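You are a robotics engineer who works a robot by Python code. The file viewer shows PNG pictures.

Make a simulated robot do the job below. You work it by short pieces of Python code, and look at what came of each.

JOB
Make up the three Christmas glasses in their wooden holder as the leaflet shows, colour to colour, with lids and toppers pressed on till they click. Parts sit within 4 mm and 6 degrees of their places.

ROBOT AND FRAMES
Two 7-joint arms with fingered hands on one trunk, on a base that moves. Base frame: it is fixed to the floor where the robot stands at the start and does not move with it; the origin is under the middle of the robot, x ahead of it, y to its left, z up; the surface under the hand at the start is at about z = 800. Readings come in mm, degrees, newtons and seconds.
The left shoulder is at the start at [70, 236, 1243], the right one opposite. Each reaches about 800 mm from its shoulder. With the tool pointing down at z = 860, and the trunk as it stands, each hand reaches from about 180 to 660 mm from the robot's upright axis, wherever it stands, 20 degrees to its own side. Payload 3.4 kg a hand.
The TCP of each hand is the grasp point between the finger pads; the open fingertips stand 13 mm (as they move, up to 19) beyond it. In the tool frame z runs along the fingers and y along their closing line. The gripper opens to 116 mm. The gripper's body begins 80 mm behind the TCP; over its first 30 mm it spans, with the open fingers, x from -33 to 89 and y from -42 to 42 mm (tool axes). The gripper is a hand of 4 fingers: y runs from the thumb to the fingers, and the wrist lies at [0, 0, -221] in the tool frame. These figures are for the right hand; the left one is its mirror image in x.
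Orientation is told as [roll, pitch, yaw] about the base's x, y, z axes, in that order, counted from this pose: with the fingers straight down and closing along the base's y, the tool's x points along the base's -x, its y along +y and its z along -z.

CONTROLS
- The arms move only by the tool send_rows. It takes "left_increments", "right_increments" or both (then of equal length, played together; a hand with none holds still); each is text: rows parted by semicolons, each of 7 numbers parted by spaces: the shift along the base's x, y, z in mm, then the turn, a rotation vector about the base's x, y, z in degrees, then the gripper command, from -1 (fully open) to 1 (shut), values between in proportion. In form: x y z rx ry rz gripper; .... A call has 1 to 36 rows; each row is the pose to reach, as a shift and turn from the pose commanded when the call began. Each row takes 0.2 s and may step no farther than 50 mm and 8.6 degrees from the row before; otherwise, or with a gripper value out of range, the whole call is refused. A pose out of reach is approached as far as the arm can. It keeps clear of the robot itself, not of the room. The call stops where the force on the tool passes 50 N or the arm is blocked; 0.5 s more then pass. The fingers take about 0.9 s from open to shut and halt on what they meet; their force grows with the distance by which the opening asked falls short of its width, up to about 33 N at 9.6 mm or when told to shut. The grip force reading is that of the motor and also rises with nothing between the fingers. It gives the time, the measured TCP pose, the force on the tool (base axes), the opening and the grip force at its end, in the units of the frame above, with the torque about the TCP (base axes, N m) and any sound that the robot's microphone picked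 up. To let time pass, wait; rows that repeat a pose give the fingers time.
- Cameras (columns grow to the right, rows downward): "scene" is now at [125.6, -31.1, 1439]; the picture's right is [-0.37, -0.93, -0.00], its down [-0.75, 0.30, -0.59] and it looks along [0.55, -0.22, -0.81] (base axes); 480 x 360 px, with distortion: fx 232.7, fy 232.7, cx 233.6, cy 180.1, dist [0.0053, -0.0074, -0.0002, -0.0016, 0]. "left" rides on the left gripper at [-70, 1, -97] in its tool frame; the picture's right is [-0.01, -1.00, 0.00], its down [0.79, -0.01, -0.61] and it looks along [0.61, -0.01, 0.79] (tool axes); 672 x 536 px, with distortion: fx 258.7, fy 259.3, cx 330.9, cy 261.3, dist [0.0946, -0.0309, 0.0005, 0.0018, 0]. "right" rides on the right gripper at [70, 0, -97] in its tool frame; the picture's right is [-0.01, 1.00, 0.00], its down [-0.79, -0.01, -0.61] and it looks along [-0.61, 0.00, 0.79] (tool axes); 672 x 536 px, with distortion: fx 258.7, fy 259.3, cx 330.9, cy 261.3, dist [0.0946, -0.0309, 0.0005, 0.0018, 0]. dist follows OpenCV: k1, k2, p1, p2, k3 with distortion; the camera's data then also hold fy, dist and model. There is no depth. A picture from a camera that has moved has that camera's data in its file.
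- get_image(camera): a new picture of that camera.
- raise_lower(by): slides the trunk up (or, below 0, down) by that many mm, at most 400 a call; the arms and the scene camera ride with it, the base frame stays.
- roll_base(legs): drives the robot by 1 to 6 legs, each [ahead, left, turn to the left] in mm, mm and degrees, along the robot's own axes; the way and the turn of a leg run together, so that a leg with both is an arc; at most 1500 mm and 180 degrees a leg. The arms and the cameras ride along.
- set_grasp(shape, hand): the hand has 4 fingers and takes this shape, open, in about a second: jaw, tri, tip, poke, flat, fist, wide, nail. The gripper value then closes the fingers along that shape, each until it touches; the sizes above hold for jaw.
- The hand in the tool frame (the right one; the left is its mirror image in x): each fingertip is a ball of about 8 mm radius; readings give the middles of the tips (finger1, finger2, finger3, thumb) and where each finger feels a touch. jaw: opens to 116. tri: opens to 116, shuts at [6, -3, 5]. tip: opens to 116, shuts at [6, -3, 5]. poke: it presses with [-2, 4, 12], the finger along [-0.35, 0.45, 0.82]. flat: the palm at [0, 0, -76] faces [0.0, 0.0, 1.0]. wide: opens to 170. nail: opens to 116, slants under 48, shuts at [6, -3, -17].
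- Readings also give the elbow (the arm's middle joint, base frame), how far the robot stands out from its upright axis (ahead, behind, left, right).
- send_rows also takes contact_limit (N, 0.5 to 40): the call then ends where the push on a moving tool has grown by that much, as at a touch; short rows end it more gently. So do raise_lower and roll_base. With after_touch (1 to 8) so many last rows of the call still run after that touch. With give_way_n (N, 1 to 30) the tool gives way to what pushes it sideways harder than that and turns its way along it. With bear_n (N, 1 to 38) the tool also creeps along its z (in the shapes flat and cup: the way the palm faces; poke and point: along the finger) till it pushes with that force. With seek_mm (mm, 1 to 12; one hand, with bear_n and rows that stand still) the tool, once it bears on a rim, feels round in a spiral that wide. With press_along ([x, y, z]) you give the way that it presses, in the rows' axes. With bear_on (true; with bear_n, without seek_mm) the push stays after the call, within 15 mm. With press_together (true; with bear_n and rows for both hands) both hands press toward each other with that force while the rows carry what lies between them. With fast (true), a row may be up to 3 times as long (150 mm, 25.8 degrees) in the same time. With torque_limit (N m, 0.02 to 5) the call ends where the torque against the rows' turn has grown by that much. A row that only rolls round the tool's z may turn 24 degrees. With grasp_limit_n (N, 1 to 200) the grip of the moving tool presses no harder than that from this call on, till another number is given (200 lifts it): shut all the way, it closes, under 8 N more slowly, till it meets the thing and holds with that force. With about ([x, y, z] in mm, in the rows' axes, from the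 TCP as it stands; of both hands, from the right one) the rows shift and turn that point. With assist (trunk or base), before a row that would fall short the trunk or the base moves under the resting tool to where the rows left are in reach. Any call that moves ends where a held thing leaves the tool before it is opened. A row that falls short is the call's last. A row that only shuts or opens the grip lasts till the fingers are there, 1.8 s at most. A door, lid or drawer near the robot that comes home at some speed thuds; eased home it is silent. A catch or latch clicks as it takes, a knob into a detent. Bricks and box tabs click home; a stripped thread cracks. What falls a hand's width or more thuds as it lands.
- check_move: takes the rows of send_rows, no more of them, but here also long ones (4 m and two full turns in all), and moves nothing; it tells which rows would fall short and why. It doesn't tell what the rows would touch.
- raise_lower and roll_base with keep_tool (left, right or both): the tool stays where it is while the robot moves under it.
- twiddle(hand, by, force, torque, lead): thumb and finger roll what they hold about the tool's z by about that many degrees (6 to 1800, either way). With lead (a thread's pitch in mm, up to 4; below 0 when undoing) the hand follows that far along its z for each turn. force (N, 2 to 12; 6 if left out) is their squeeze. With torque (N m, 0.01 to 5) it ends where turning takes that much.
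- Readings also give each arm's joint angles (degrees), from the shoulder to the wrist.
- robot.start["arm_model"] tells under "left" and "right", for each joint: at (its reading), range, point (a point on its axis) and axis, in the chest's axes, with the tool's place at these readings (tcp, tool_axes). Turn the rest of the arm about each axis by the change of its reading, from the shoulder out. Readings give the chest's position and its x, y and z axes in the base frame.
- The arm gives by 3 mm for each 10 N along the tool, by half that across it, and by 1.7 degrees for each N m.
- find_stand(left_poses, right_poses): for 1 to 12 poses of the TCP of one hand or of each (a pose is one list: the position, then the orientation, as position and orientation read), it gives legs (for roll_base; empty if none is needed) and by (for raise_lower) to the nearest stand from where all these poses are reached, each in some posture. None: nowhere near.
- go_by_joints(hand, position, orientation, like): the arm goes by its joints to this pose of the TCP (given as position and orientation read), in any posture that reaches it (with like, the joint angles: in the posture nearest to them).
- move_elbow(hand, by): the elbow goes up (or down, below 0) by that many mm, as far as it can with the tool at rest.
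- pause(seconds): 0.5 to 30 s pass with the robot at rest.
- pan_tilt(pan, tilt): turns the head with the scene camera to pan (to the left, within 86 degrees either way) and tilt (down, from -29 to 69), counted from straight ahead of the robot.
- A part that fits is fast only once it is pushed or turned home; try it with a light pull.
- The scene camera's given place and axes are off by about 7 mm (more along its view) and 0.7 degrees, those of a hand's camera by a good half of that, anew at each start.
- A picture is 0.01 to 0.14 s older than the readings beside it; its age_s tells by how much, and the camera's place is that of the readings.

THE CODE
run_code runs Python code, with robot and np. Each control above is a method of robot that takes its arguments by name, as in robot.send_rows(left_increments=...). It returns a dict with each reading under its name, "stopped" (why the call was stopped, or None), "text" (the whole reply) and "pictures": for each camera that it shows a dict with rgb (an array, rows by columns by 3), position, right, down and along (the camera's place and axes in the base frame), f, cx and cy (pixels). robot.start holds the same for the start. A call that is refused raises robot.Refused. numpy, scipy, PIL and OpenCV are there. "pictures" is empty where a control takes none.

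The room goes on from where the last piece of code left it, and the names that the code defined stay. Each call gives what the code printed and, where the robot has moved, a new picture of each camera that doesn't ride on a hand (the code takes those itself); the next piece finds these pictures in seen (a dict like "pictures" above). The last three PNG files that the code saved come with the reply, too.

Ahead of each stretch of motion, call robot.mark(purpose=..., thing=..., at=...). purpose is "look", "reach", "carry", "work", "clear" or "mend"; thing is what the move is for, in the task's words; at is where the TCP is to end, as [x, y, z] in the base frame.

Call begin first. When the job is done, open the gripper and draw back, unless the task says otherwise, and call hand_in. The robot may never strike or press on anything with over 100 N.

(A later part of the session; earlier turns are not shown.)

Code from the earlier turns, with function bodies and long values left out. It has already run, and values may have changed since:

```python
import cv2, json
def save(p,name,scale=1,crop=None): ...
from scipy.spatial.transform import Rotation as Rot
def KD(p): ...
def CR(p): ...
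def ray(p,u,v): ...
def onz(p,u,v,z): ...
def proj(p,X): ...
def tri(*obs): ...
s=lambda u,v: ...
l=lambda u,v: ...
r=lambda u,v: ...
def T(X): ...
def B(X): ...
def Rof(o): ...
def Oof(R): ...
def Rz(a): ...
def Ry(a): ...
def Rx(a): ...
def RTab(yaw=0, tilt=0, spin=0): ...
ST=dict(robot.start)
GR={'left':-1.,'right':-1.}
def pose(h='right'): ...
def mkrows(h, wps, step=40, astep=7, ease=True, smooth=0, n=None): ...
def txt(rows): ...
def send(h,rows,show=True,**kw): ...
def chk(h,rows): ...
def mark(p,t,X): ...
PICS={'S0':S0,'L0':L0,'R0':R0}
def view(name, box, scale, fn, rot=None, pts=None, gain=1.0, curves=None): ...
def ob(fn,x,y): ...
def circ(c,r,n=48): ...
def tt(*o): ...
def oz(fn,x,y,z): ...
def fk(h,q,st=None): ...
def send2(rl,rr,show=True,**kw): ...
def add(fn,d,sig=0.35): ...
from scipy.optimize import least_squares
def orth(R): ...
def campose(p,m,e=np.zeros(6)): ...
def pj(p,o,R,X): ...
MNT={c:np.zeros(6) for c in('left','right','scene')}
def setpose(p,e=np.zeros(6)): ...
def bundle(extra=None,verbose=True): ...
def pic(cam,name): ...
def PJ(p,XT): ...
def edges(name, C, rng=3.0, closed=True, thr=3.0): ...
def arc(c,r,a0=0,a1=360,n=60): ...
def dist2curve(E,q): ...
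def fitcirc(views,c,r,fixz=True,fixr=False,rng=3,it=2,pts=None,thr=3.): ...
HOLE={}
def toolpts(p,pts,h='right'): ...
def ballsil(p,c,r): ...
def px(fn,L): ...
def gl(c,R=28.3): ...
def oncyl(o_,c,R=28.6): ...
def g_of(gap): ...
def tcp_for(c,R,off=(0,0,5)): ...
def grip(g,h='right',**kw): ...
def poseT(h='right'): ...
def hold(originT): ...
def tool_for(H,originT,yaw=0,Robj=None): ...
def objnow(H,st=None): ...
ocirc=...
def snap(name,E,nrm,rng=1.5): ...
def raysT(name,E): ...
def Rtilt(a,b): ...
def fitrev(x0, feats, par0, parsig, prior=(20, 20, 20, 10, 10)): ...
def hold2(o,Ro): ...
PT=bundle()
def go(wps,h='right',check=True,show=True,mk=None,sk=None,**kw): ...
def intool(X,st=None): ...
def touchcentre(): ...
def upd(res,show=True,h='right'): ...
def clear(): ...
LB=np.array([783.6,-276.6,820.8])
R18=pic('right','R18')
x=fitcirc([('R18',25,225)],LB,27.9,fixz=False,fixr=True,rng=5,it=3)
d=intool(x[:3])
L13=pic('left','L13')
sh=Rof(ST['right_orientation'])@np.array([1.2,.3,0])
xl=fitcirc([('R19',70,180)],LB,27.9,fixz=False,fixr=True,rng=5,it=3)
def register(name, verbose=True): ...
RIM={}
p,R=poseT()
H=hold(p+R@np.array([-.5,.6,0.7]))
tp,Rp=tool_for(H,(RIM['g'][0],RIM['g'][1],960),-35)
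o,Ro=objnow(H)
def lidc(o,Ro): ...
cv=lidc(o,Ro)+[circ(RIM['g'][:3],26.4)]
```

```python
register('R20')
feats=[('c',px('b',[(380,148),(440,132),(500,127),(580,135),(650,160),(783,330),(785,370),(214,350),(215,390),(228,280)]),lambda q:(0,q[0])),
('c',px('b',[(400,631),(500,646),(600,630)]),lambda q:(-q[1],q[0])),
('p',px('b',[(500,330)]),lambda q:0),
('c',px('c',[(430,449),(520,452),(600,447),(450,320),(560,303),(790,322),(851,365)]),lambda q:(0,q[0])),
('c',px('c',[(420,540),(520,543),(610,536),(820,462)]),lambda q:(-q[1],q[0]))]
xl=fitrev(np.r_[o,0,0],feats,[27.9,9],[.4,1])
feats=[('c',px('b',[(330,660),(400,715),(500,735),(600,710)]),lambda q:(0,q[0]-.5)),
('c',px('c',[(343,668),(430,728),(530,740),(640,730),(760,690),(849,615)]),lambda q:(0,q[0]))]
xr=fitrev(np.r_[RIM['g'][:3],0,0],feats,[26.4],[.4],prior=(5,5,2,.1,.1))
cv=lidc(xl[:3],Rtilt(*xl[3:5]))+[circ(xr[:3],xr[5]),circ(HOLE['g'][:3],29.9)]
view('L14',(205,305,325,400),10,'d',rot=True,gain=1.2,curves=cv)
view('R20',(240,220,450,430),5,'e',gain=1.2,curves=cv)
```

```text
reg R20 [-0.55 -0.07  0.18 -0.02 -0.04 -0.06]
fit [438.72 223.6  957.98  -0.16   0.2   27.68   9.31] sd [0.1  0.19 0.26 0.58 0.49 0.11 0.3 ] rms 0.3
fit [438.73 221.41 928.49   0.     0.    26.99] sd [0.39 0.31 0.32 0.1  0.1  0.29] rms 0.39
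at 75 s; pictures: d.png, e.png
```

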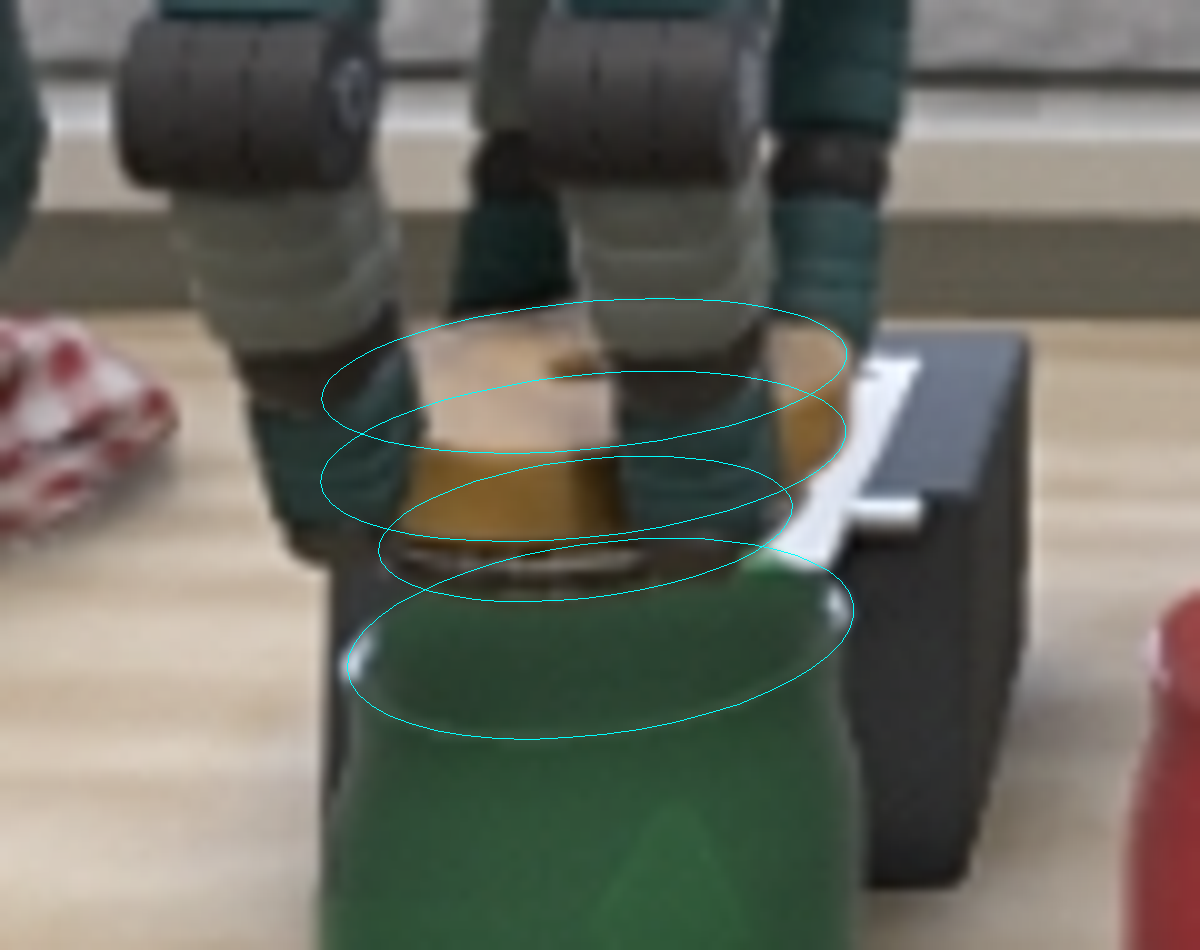

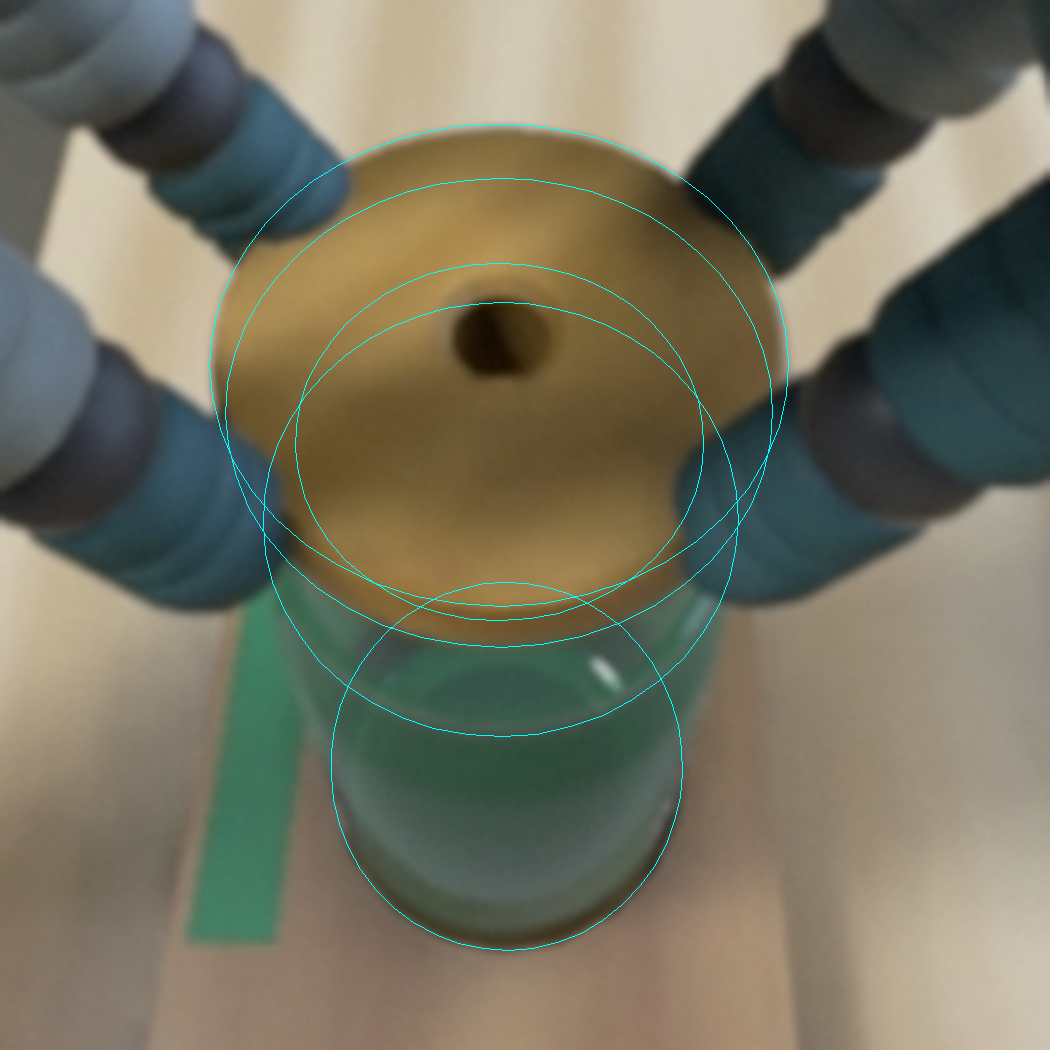

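```python
def rel(steps,g=None,rot=None):
    # steps: cumulative shifts in the table frame
    g=GR['right'] if g is None else g
    return np.array([np.r_[B(s_),(np.zeros(3) if rot is None else rot),g] for s_ in steps])
H=hold2(xl[:3],np.eye(3))
dx,dy=.2,-1.6
mark('work','lid of the green glass',(439.7,222,939))
send('right',rel([(dx,dy,-z) for z in (4,8,11,13,15,17,19,21,23)]),contact_limit=6)
o,Ro=objnow(H);print(o,ST['right_fingertips'])
L15=pic('left','L15');register('L15',False);view('L15',(205,315,325,410),10,'a',rot=True,gain=1.4,curves=lidc(o,Ro)[:2])
```

```text
t 77.7 stopped: stopped in row 9 (right hand): the force on the tool changed by as much as was asked; the commanded pose now lies on the row's line, as far along as the tool got
  right T [439.3 220.3 941.5] ori [-0.1, 0.2, 68.7] F [-0.3, 0.3, 1.1] Tq [0.05, 0.01, 0.01] gap 35.3 grip 15.8
  joints [62.3, 49.7, -65.0, 87.0, -107.8, 92.0, 115.4] elbowT [ 545.  -69. 1161.]
   right_touch : [[15.7, 22.1, 4.1], [-17.8, 21.0, 3.6], [-16.6, -22.1, 3.4], [18.0, -21.1, 3.5]]
   right joints allow a turn about the tool's z of : [60.0, -290.0]
   heard : snap
   stopped in row 9 (right hand) : the force on the tool changed by as much as was asked; the commanded pose now lies on the row's line, as far along as the tool got
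[438.37 220.67 939.47] [[18.5, 25.7, 3.8], [-19.7, 22.1, 4.5], [-19.0, -27.2, 3.5], [19.0, -21.7, 3.3]]
at 78 s; pictures: scene, a.png
```

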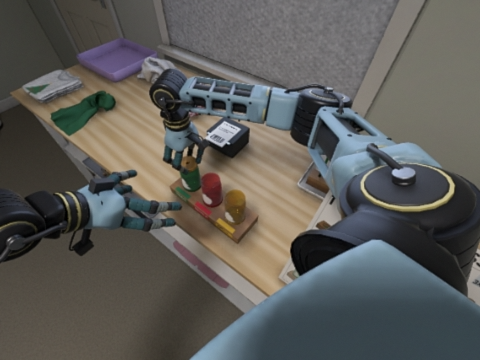

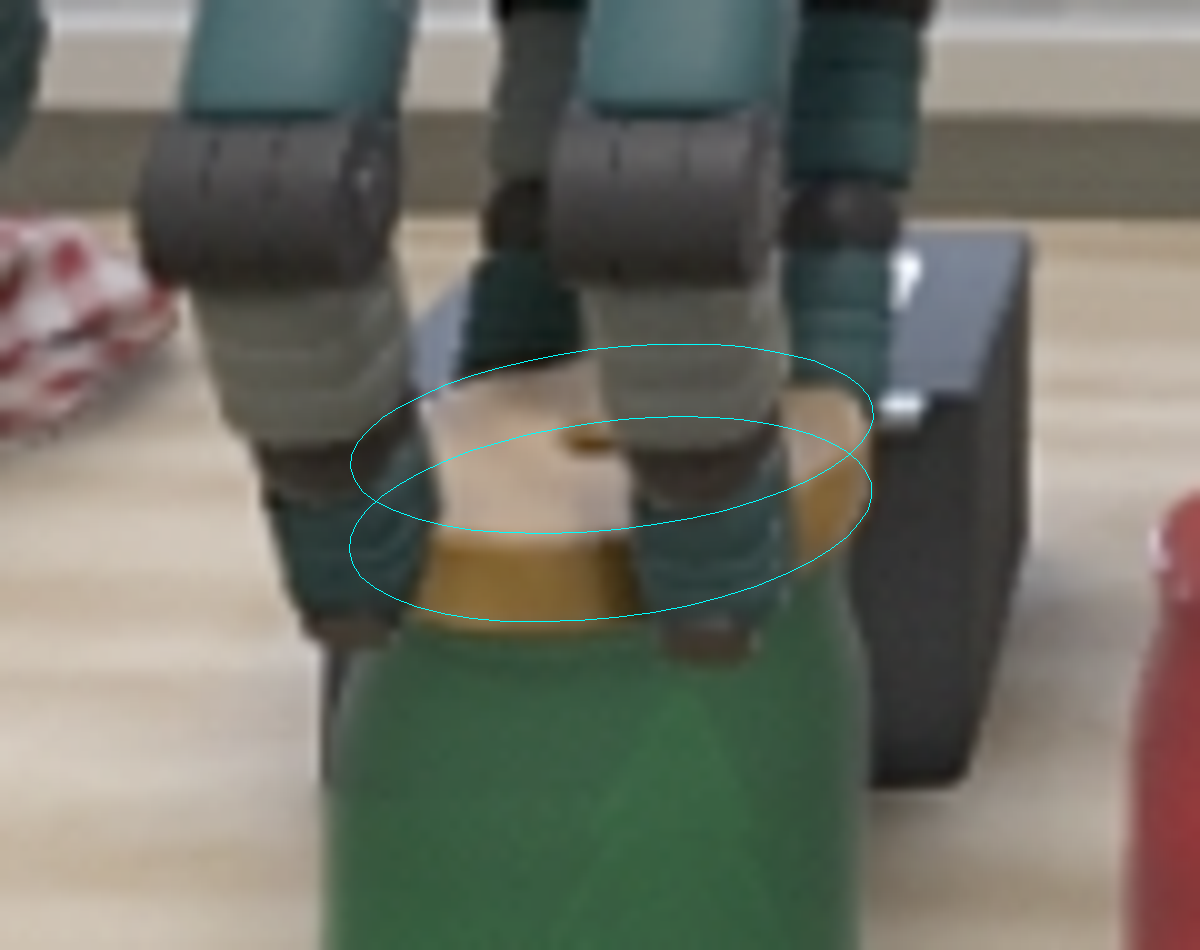

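```python
def shiftpx(n1,n2,box):
    a=[np.ascontiguousarray(cv2.cvtColor(PICS[n]['rgb'][::-1,::-1].copy(),cv2.COLOR_RGB2GRAY)).astype(np.float32) for n in(n1,n2)]
    x0,y0,x1,y1=box;t=cv2.resize(a[0][y0:y1,x0:x1],None,fx=5,fy=5,interpolation=cv2.INTER_CUBIC);s_=cv2.resize(a[1][y0-8:y1+8,x0-8:x1+8],None,fx=5,fy=5,interpolation=cv2.INTER_CUBIC)
    m=cv2.matchTemplate(s_,t,cv2.TM_CCOEFF_NORMED);j,i=np.unravel_index(m.argmax(),m.shape);return (i/5-8,j/5-8,round(float(m.max()),2))
DECAL={'g':(238,415,275,455),'r':(322,418,362,458),'y':(410,425,448,463)}
mark('work','lid of the green glass',(439.7,222,945))
send('right',rel([(0,0,2.5),(0,0,4.5)]))
L16=pic('left','L16');print('decal moved px',shiftpx('L15','L16',DECAL['g']),'ref',shiftpx('L15','L16',DECAL['r']))
view('L16',(205,315,325,490),6,'a',rot=True,gain=1.4)
```

```text
t 78.9 stopped: None
  right T [439.4 219.7 944.1] ori [0.0, 0.2, 68.6] F [-0.2, -1.3, -1.2] Tq [0.01, 0.01, 0.0] gap 35.3 grip 15.6
  joints [62.5, 50.0, -64.8, 87.4, -107.6, 92.5, 115.5] elbowT [ 543.  -67. 1163.]
   right_touch : [[16.7, 22.2, 4.0], [-17.9, 20.9, 4.3], [-16.4, -21.5, 3.6], [17.6, -20.8, 3.3]]
   right joints allow a turn about the tool's z of : [60.0, -290.0]
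decal moved px (np.float64(2.0), np.float64(-3.2), 1.0) ref (np.float64(0.0), np.float64(0.1999999999999993), 1.0)
at 79 s; pictures: scene, a.png
```

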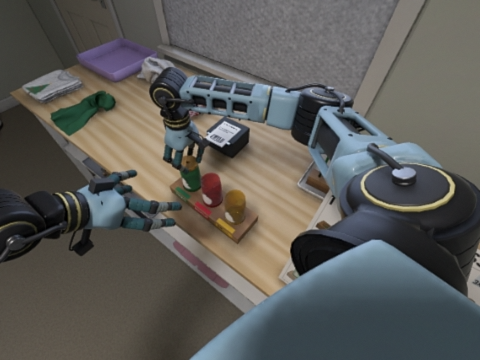

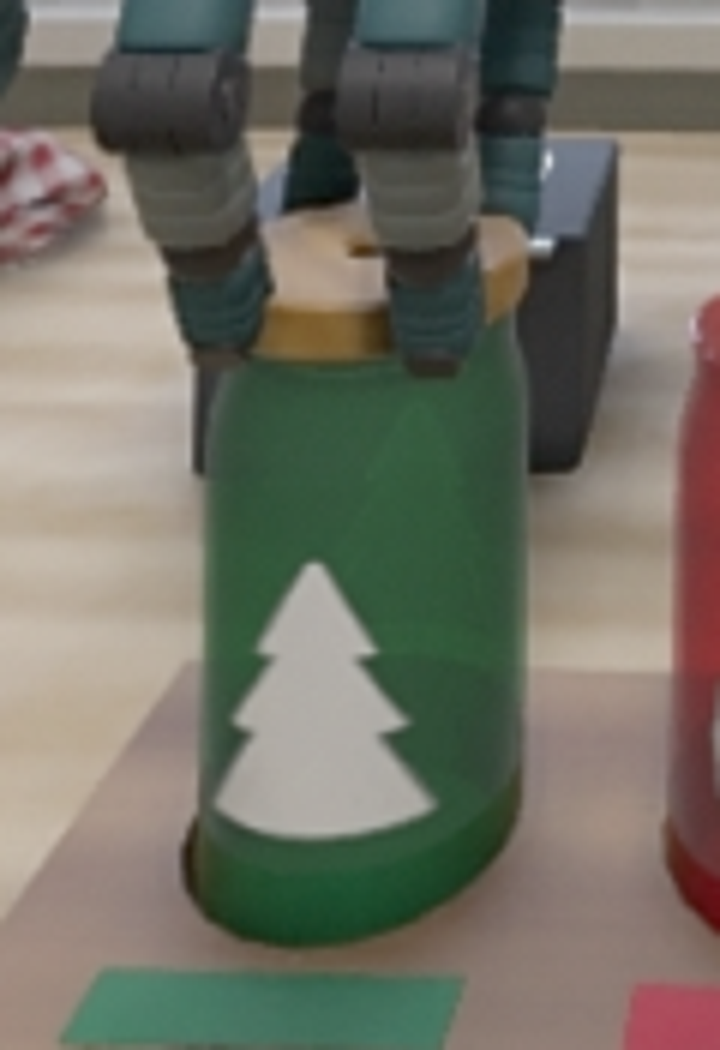

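```python
mark('work','lid of the green glass',(439.7,222,940))
send('right',rel([(.2,1.8,-2),(.2,1.8,-4.5),(.2,1.8,-6.5)]),contact_limit=8)
p,R=poseT()
mark('clear','lid of the green glass',p+[0,0,50])
grip(g_of(66),show=False)
LC=np.array([736,-401,821.])
go([(p+[0,0,45],None,None),((520,130,1030),None),((720,-150,1045),None),((738,-370,1010),RTab(95)),((LC[0],LC[1],900),None)],step=42,smooth=.8,mk=('reach','lid'))
clear()
R21=pic('right','R21');L17=pic('left','L17');register('L17')
x=fitcirc([('R21',-5,195)],LC,27.8,fixz=True,fixr=False,rng=4,it=3)
view('R21',None,2,'a',gain=1.2,curves=[circ(x[:3],x[3])])
view('L17',(190,320,480,490),4.8,'b',rot=True,gain=1.3,curves=[arc(HOLE[k][:3],29.9,90,270) for k in 'gry'])
```

```text
t 80.1 stopped: None
  right T [439.3 222.1 939.2] ori [0.0, 0.1, 68.7] F [0.9, -0.4, 5.4] Tq [-0.04, 0.01, -0.04] gap 35.3 grip 16.0
  joints [62.3, 49.3, -65.0, 86.2, -107.9, 92.0, 115.0] elbowT [ 542.  -65. 1161.]
   right_touch : [[15.9, 21.8, 3.4], [-18.7, 21.2, 3.8], [-16.0, -22.0, 4.3], [18.6, -20.9, 2.4]]
   right joints allow a turn about the tool's z of : [60.0, -290.0]
t 87.3 stopped: None
  right T [ 737.6 -401.3  899.2] ori [-0.2, 0.0, 73.7] F [0.7, -0.3, 0.1] Tq [0.01, 0.0, 0.0] gap 65.3 grip 0.0
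  joints [53.6, 135.3, -121.7, 86.4, -44.6, 41.2, -1.1] elbowT [ 519. -401. 1336.]
   right joints allow a turn about the tool's z of : [230.0, -180.0]
  axis to leaflet top (upper arm, forearm, hand) [244. 186. 210.]
reg L17 [ 0.04 -0.09  0.6   0.05 -0.08 -0.05]
circle [ 736.26 -401.99  821.     28.1 ] n [60] med 0.1
at 87 s; pictures: scene, a.png, b.png
```

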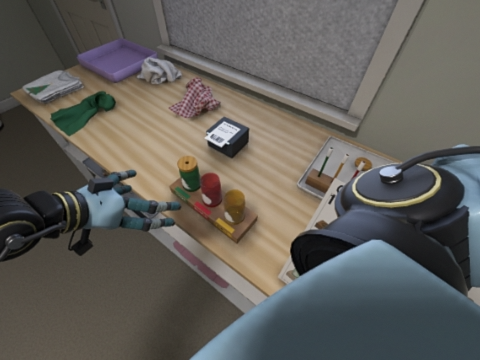

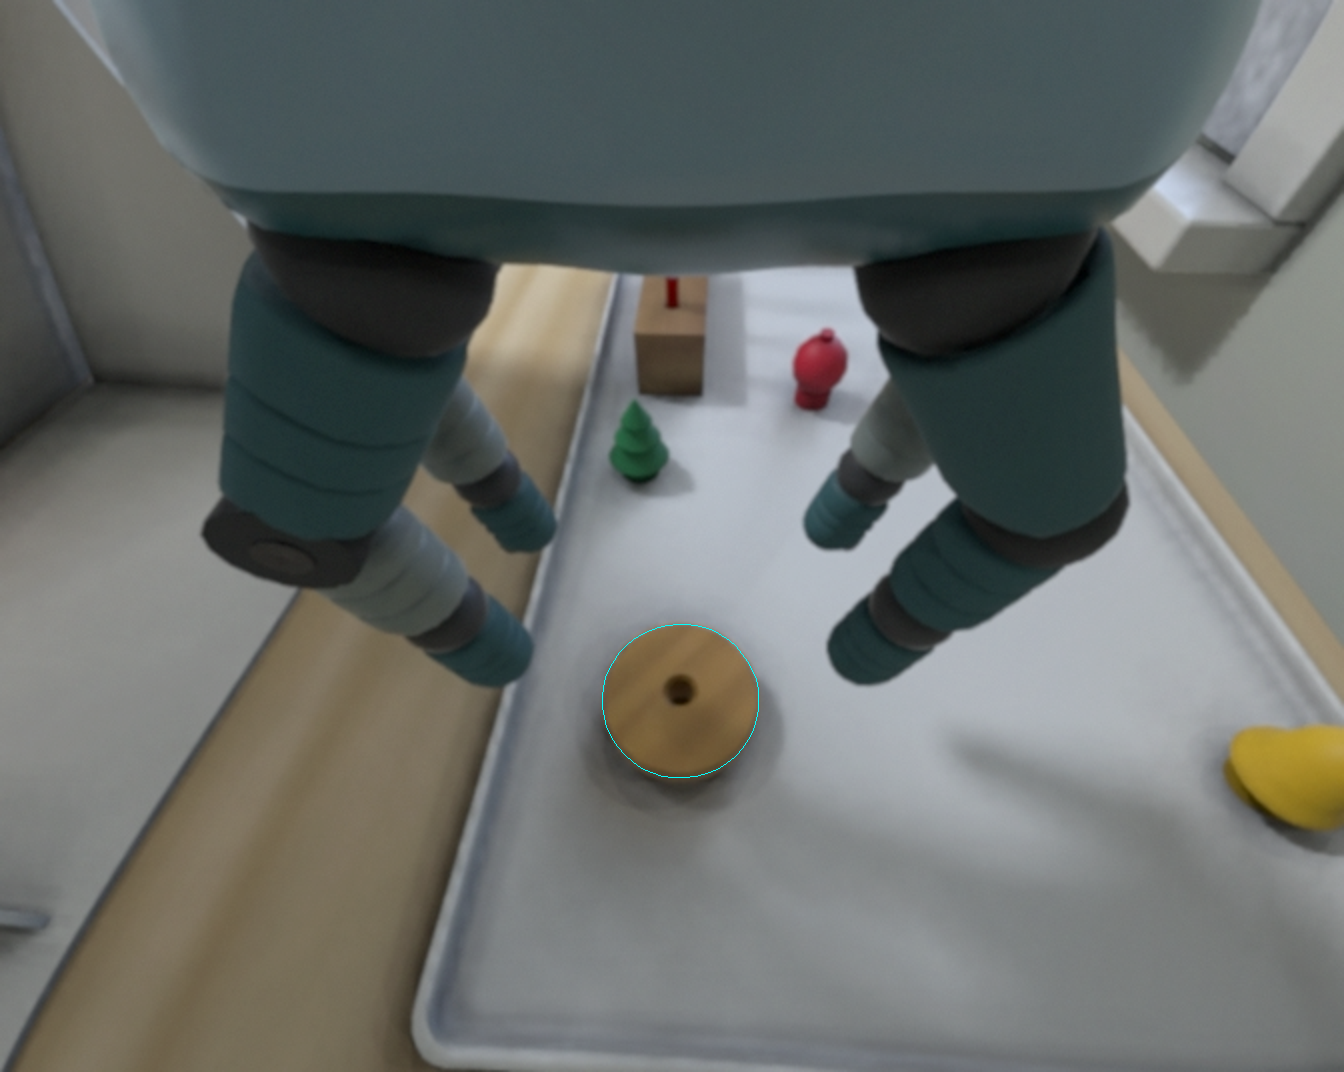

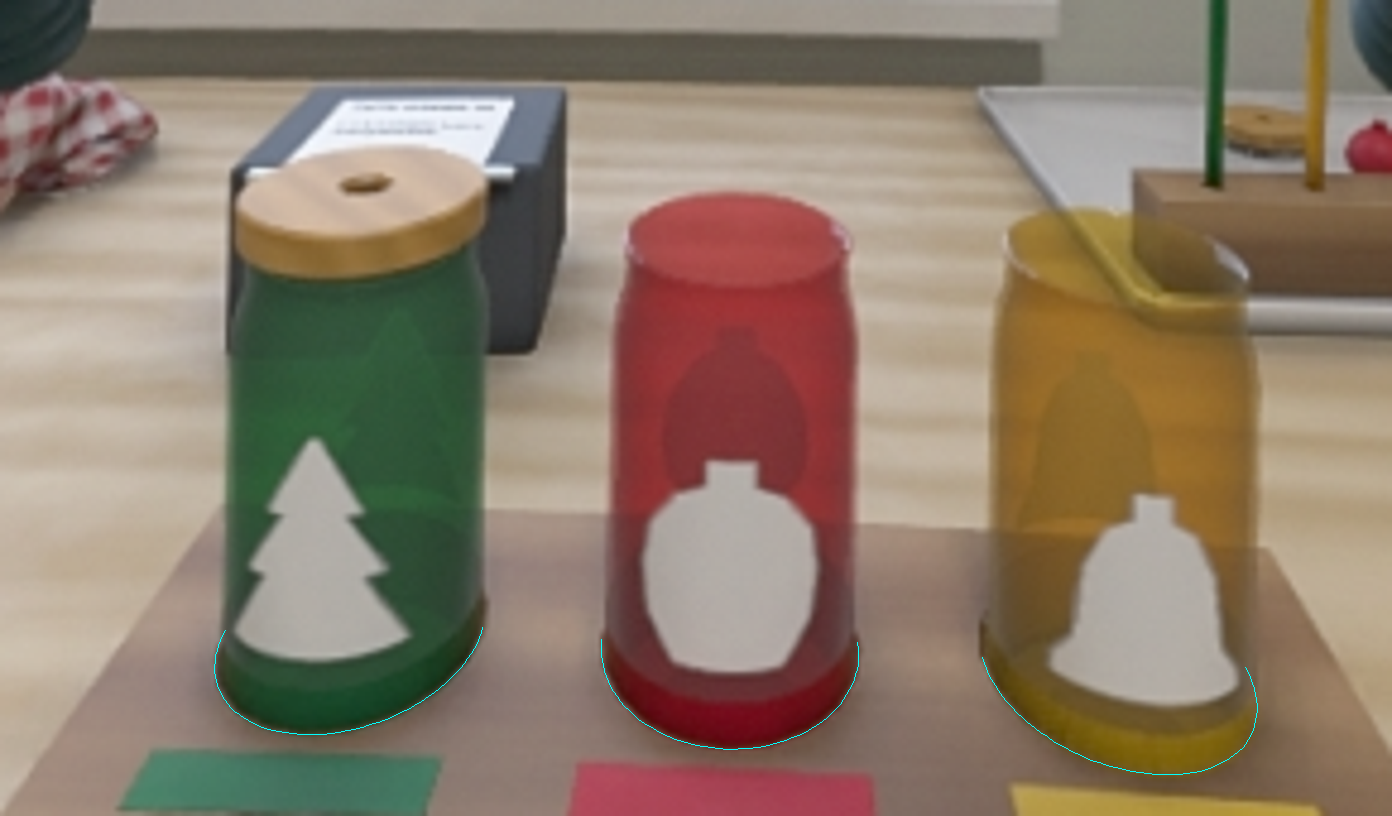

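```python
LC=np.array([736.2,-401.7,821.])
go([((LC[0],LC[1],821.8),RTab(95),None)],step=22,mk=('reach','lid'))
clear()
R22=pic('right','R22');x=fitcirc([('R22',-5,195)],LC,27.9,fixz=True,fixr=True,rng=5,it=3);d=intool(x[:3]);print(d)
view('R22',(130,130,550,480),3,'c',gain=1.2,curves=[circ(x[:3],x[3])])
assert np.hypot(*d[:2])<4 and abs(d[2]-.3)<2.5
sh=Rof(ST['right_orientation'])@np.array([d[0]*.8,d[1]*.8,(d[2]-.3)*.7])
send('right',np.array([np.r_[sh,0,0,0,g_of(60)],np.r_[sh,0,0,0,1]]),grasp_limit_n=16);print(ST['right_fingertips'],touchcentre())
assert len(ST['right_touch'])==4 and 32<ST['right_finger_gap']<45
p,R=poseT();H=hold(p+R@np.array([0,.6,1.5]))
tp,Rp=tool_for(H,(436,133.5,958),-3)
go([(p+[0,0,25],None),(p+[10,10,170],None),((745,-200,1040),None),((670,-30,1040),None),((470,110,1020),Rp),(tp+[3,-3,35],None),(tp,None)],step=42,smooth=.9,mk=('carry','lid'))
R23=pic('right','R23');L18=pic('left','L18');register('L18');register('R23')
o,Ro=objnow(H);print(o,Rot.from_matrix(Ro).as_euler('xyz',degrees=True),touchcentre())
cv=lidc(o,Ro)[:2]+[circ((436,133.5,928.3),26.6)]
view('L18',(285,305,405,400),10,'a',rot=True,gain=1.3,curves=cv)
view('R23',(240,220,450,430),5,'b',gain=1.2,curves=cv)
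```

```text
t 88.8 stopped: None
  right T [ 734.6 -400.9  820.8] ori [0.0, -0.2, 73.6] F [-0.7, 0.2, 0.4] Tq [-0.01, -0.03, -0.01] gap 65.3 grip 0.0
  joints [66.4, 125.7, -137.1, 77.8, -42.4, 34.5, -3.3] elbowT [ 542. -389. 1278.]
   right joints allow a turn about the tool's z of : [220.0, -180.0]
  axis to leaflet top (upper arm, forearm, hand) [208. 148. 210.]
circle [ 736.29 -401.06  821.     27.9 ] n [60] med 0.1
[ 0.32 -1.65 -0.2 ]
t 90.9 stopped: None
  right T [ 734.3 -402.4  820.7] ori [0.0, -0.2, 73.7] F [-0.2, -0.5, 0.2] Tq [0.02, -0.03, 0.0] gap 36.7 grip 15.7
  joints [66.5, 125.7, -137.1, 77.5, -42.3, 34.7, -3.5] elbowT [ 542. -389. 1278.]
   right_touch : [[18.3, 20.5, 4.0], [-16.2, 23.0, 4.1], [-17.2, -21.0, 4.0], [16.9, -21.5, 4.2]]
   right joints allow a turn about the tool's z of : [220.0, -180.0]
[[18.8, 22.8, 4.1], [-19.0, 27.0, 4.0], [-18.9, -22.6, 4.4], [19.8, -25.9, 4.0]] (array([-0.09,  0.19]), np.float64(31.200639512942036))
t 95.9 stopped: None
  right T [437.7 134.3 960. ] ori [0.1, -0.2, 70.6] F [0.8, 0.1, -0.8] Tq [0.0, -0.03, -0.02] gap 36.7 grip 16.1
  joints [-43.9, 134.0, 19.7, 111.7, -68.4, 50.7, 119.0] elbowT [ 537.  -89. 1366.]
   right_touch : [[17.5, 21.6, 2.8], [-16.4, 22.8, 4.9], [-17.6, -22.7, 3.7], [17.3, -22.2, 4.2]]
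   right joints allow a turn about the tool's z of : [60.0, -290.0]
reg L18 [ 0.08 -0.09  0.85  0.07 -0.07 -0.06]
reg R23 [-0.01  0.74  0.53 -0.05 -0.04  0.03]
[437.09 134.24 958.5 ] [-0.01  0.1  -3.1 ] (array([-0.35, -0.01]), np.float64(31.06987086419167))
at 96 s; pictures: scene, c.png, a.png, b.png
```

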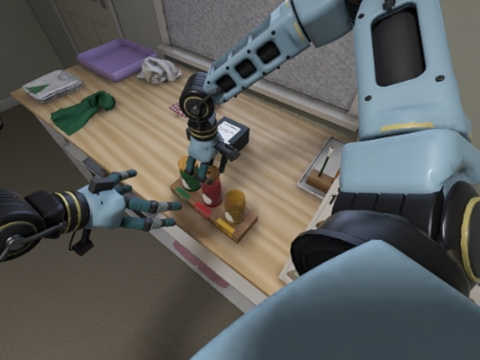

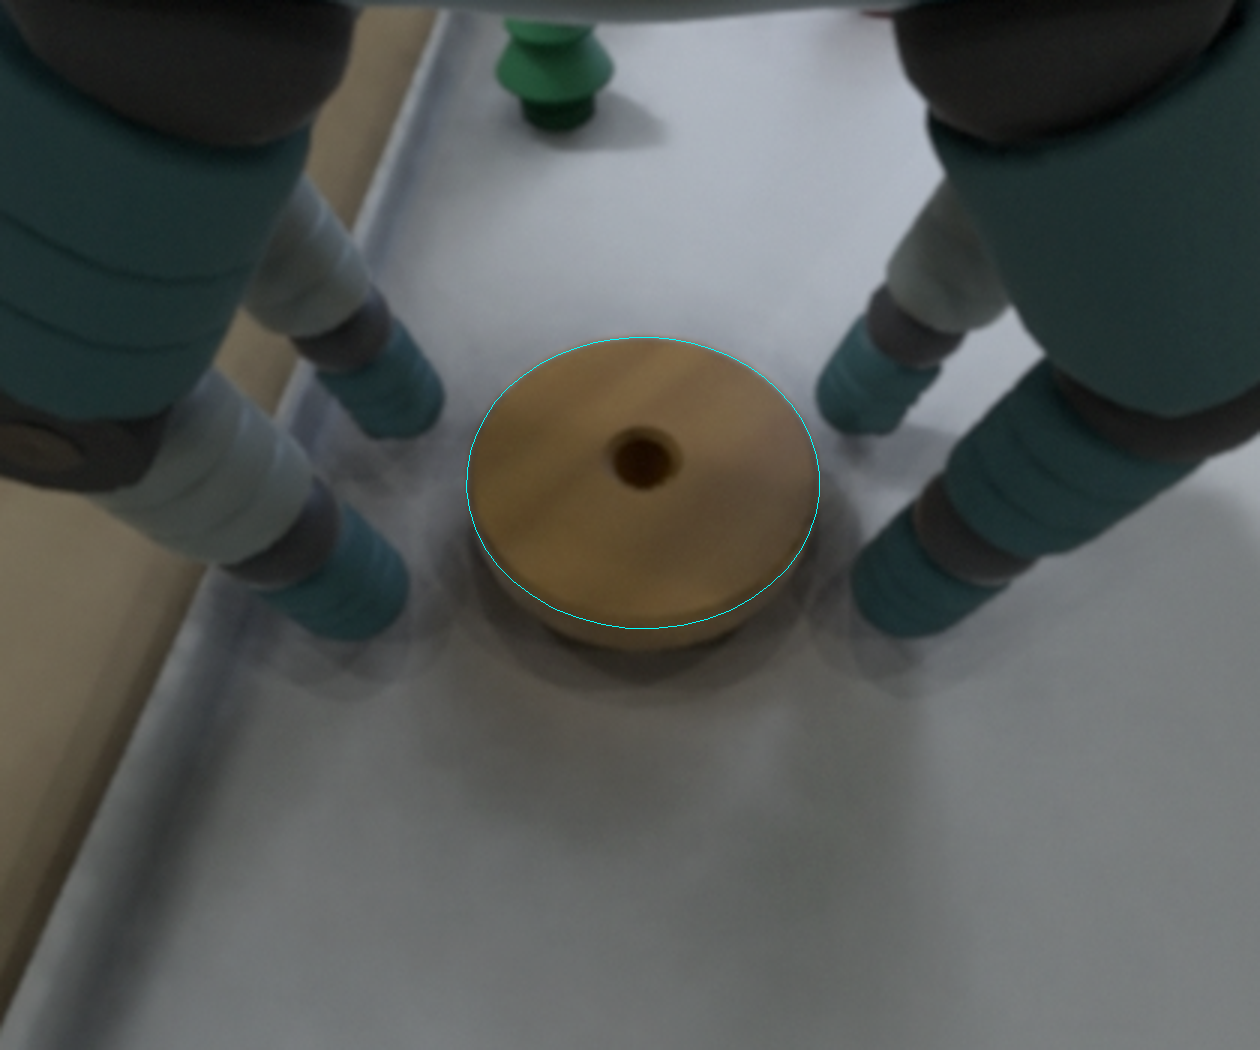

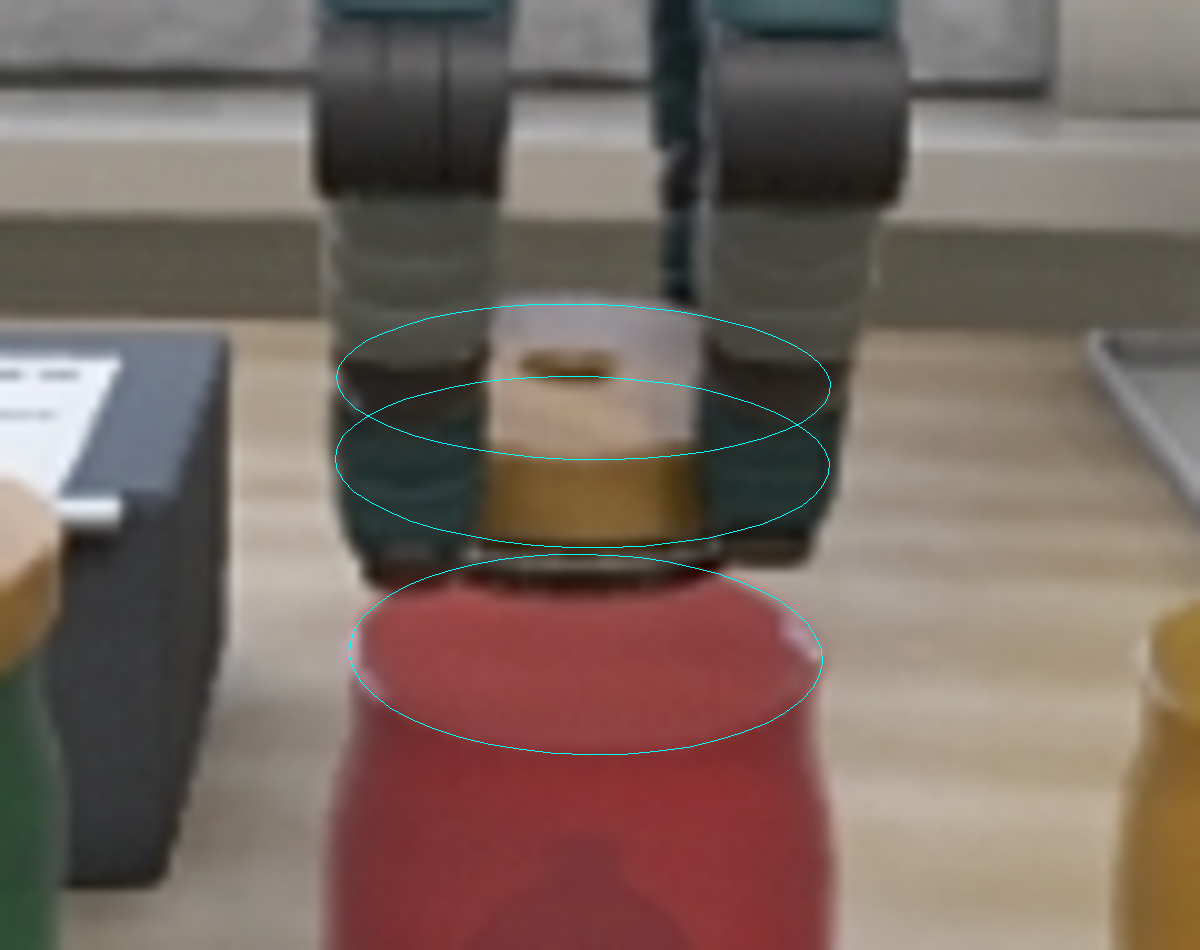

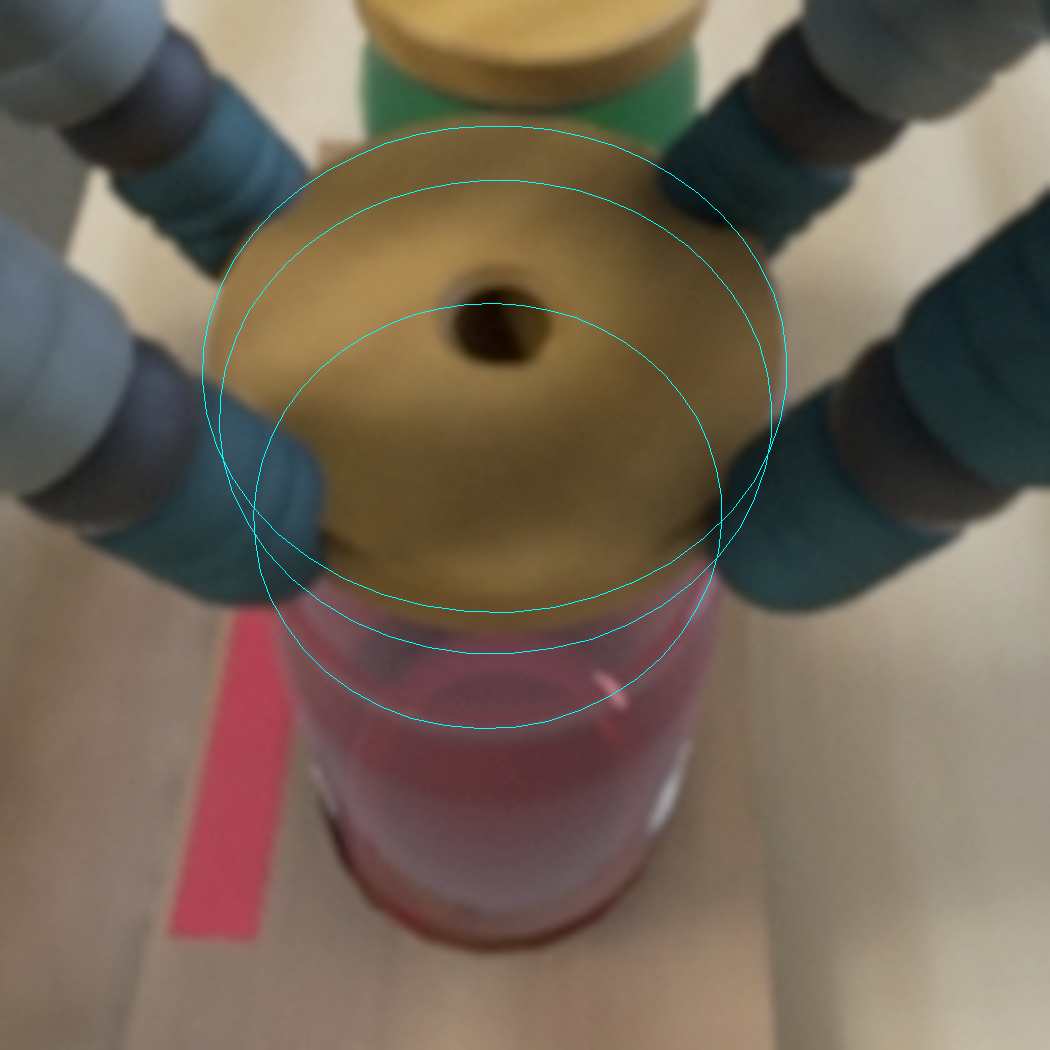

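```python
feats=[('c',px('b',[(370,140),(430,120),(500,112),(580,120),(650,145),(779,290),(786,350),(210,330),(208,365)]),lambda q:(0,q[0])),
('c',px('b',[(400,614),(500,629),(600,612)]),lambda q:(-q[1],q[0])),
('p',px('b',[(497,315)]),lambda q:0),('p',px('a',[(568,364)]),lambda q:0),
('c',px('a',[(500,452),(590,457),(690,448),(510,300),(580,295),(650,299)]),lambda q:(0,q[0])),
('c',px('a',[(490,538),(590,546),(690,538)]),lambda q:(-q[1],q[0]))]
xl=fitrev(np.r_[o,0,0],feats,[27.7,9.3],[.2,.3])
feats=[('c',px('b',[(340,664),(400,712),(500,735),(600,710)]),lambda q:(0,q[0]-.5)),
('s',px('b',[(283,670),(305,745),(719,640),(700,725)]),lambda q:28.8),
('c',px('a',[(348,650),(823,658),(590,755)]),lambda q:(0,q[0])),('s',px('a',[(327,900),(835,900)]),lambda q:28.8)]
xr=fitrev(np.r_[436,133.5,928.3,0,0],feats,[26.8],[.3],prior=(5,5,.5,.1,.1))
dx,dy=(xr[:2]-xl[:2]);dz=xl[2]-937.6;print(dx,dy,dz)
assert np.hypot(dx,dy)<5 and np.hypot(*xl[3:5])<2.5
H=hold2(xl[:3],np.eye(3))
mark('work','lid of the red glass',(436.5,133.5,939))
send('right',rel([(dx,dy,-z) for z in np.r_[4,8,np.linspace(11,dz+4,7)]]),contact_limit=9)
o,Ro=objnow(H);print(o)
L19=pic('left','L19');register('L19',False);view('L19',(285,315,405,410),10,'a',rot=True,gain=1.4,curves=lidc(o,Ro)[:2])
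```

```text
fit [437.19 136.07 959.22  -0.49  -1.03  27.69   9.25] sd [0.09 0.16 0.17 0.48 0.38 0.09 0.22] rms 0.15
fit [437.12 133.23 927.88  -0.01   0.02  26.9 ] sd [0.17 0.18 0.36 0.1  0.1  0.19] rms 0.67
-0.0643512500602128 -2.8469487705644667 21.621642359329257
t 98.5 stopped: stopped in row 9 (right hand): the force on the tool changed by as much as was asked; the commanded pose now lies on the row's line, as far along as the tool got
  right T [437.5 132.5 938.7] ori [0.1, -0.3, 70.7] F [-0.4, 0.6, 2.2] Tq [0.0, 0.05, 0.0] gap 36.8 grip 16.1
  joints [-46.9, 135.0, 18.9, 111.3, -70.0, 47.3, 120.1] elbowT [ 540.  -81. 1357.]
   right_touch : [[18.4, 20.6, 3.2], [-15.7, 23.2, 3.6], [-18.5, -22.6, 4.0], [16.0, -20.9, 3.7]]
   right joints allow a turn about the tool's z of : [60.0, -290.0]
   heard : snap
   stopped in row 9 (right hand) : the force on the tool changed by as much as was asked; the commanded pose now lies on the row's line, as far along as the tool got
[437.02 134.29 937.92]
at 98 s; pictures: scene, a.png
```

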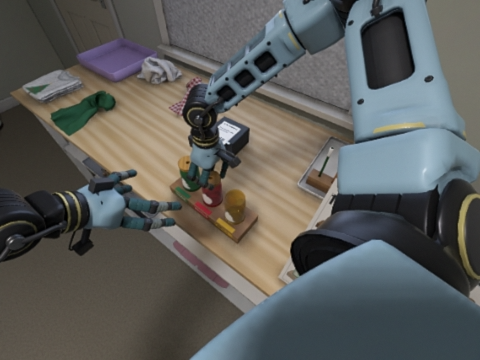

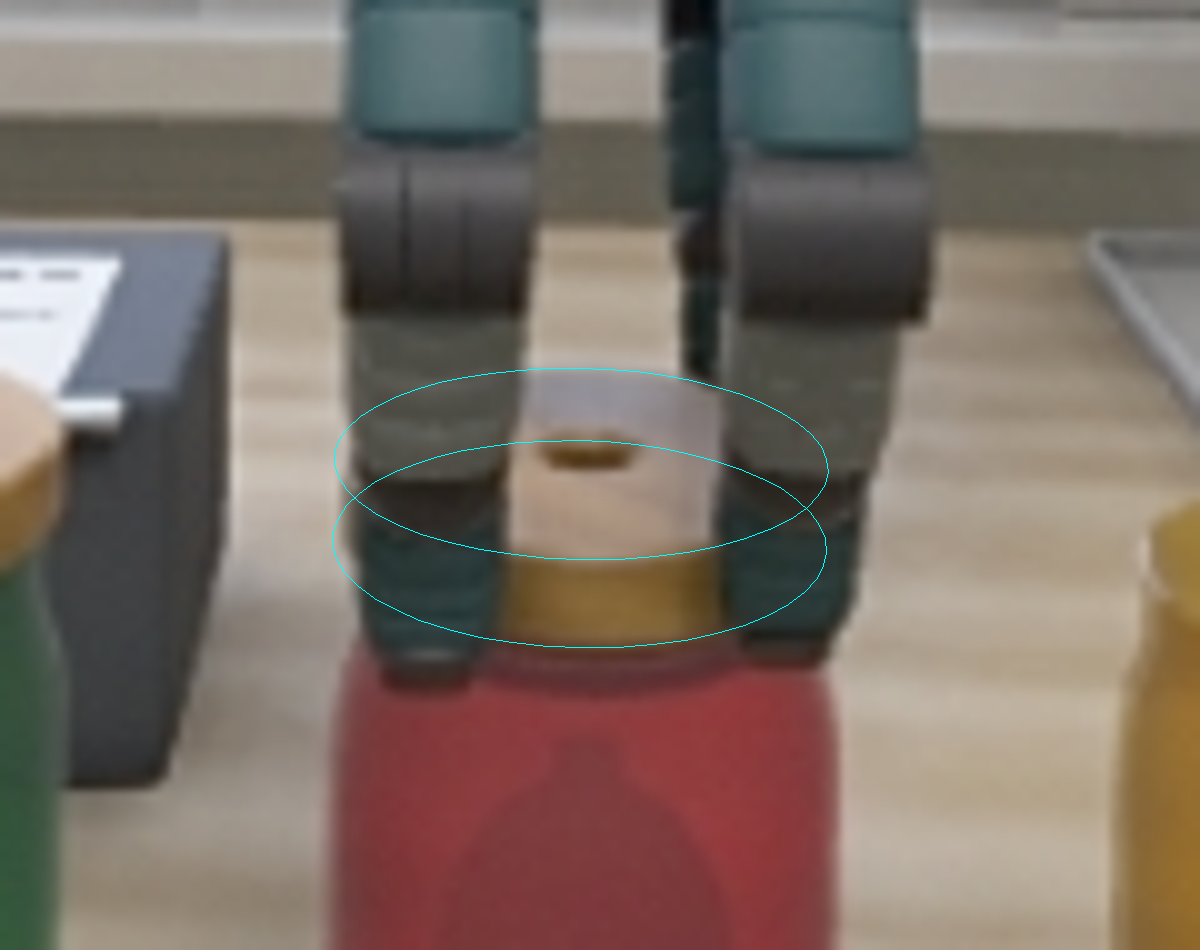

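```python
mark('work','lid of the red glass',(437,133,943))
send('right',rel([(0,0,2.5),(0,0,4.5)]))
L20=pic('left','L20');s1=shiftpx('L19','L20',DECAL['r']);print('decal moved px',s1,'ref',shiftpx('L19','L20',DECAL['y']))
assert s1[1]<-1.5
send('right',rel([(-.8,.6,-2),(-.8,.6,-4.5),(-.8,.6,-6)]),contact_limit=8)
p,R=poseT()
mark('clear','lid of the red glass',p+[0,0,50])
grip(g_of(66),show=False)
LA=np.array([882,-184.2,821.2]);Ra=RTab(3,7,0)
go([(p+[0,0,45],None,None),((520,90,1030),RTab(80)),((730,-70,1035),RTab(35)),((850,-175,980),Ra),((LA[0]-6,LA[1],895),None)],step=42,smooth=.8,mk=('reach','lid'))
clear()
R24=pic('right','R24');L21=pic('left','L21');register('L21')
x=fitcirc([('R24',-100,100)],LA,27.8,fixz=True,fixr=False,rng=4,it=3)
view('R24',None,2,'a',gain=1.2,curves=[circ(x[:3],x[3])])
view('L21',(190,320,480,490),4.8,'b',rot=True,gain=1.3,curves=[arc(HOLE[k][:3],29.9,90,270) for k in 'gry'])
```

```text
t 99.5 stopped: None
  right T [438.8 131.2 942.2] ori [0.2, -0.3, 70.7] F [0.0, -0.4, -0.9] Tq [0.01, -0.01, 0.0] gap 36.7 grip 15.9
  joints [-46.1, 134.7, 18.8, 111.7, -69.8, 47.8, 119.9] elbowT [ 540.  -87. 1359.]
   right_touch : [[17.7, 21.6, 3.0], [-16.1, 23.2, 3.6], [-18.2, -21.9, 3.2], [17.5, -20.3, 4.6]]
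   right joints allow a turn about the tool's z of : [60.0, -290.0]
decal moved px (np.float64(1.0), np.float64(-3.4000000000000004), 1.0) ref (np.float64(0.1999999999999993), np.float64(0.0), 1.0)
t 100.7 stopped: None
  right T [438.1 131.9 938.3] ori [0.1, -0.3, 70.7] F [0.1, -0.6, 3.7] Tq [0.02, -0.04, 0.02] gap 36.7 grip 16.1
  joints [-46.9, 135.2, 18.9, 111.4, -70.0, 47.1, 120.3] elbowT [ 535.  -84. 1357.]
   right_touch : [[17.5, 21.7, 2.8], [-15.6, 23.4, 4.3], [-18.2, -21.7, 4.2], [16.5, -20.8, 4.1]]
   right joints allow a turn about the tool's z of : [60.0, -290.0]
t 106.5 stopped: None
  right T [ 875.1 -184.2  893.6] ori [0.0, -6.6, -18.4] F [-0.1, -0.1, -0.6] Tq [-0.01, 0.02, 0.01] gap 64.5 grip 0.0
  joints [20.6, 102.7, -79.2, 57.0, -42.4, 47.7, 109.8] elbowT [ 600. -265. 1274.]
   right joints allow a turn about the tool's z of : [60.0, -280.0]
  axis to leaflet top (upper arm, forearm, hand) [196. 215. 327.]
reg L21 [ 0.08 -0.11  0.92  0.07 -0.09 -0.05]
circle [ 882.16 -184.39  821.2    27.9 ] n [60] med 0.19
at 106 s; pictures: scene, a.png, b.png
```

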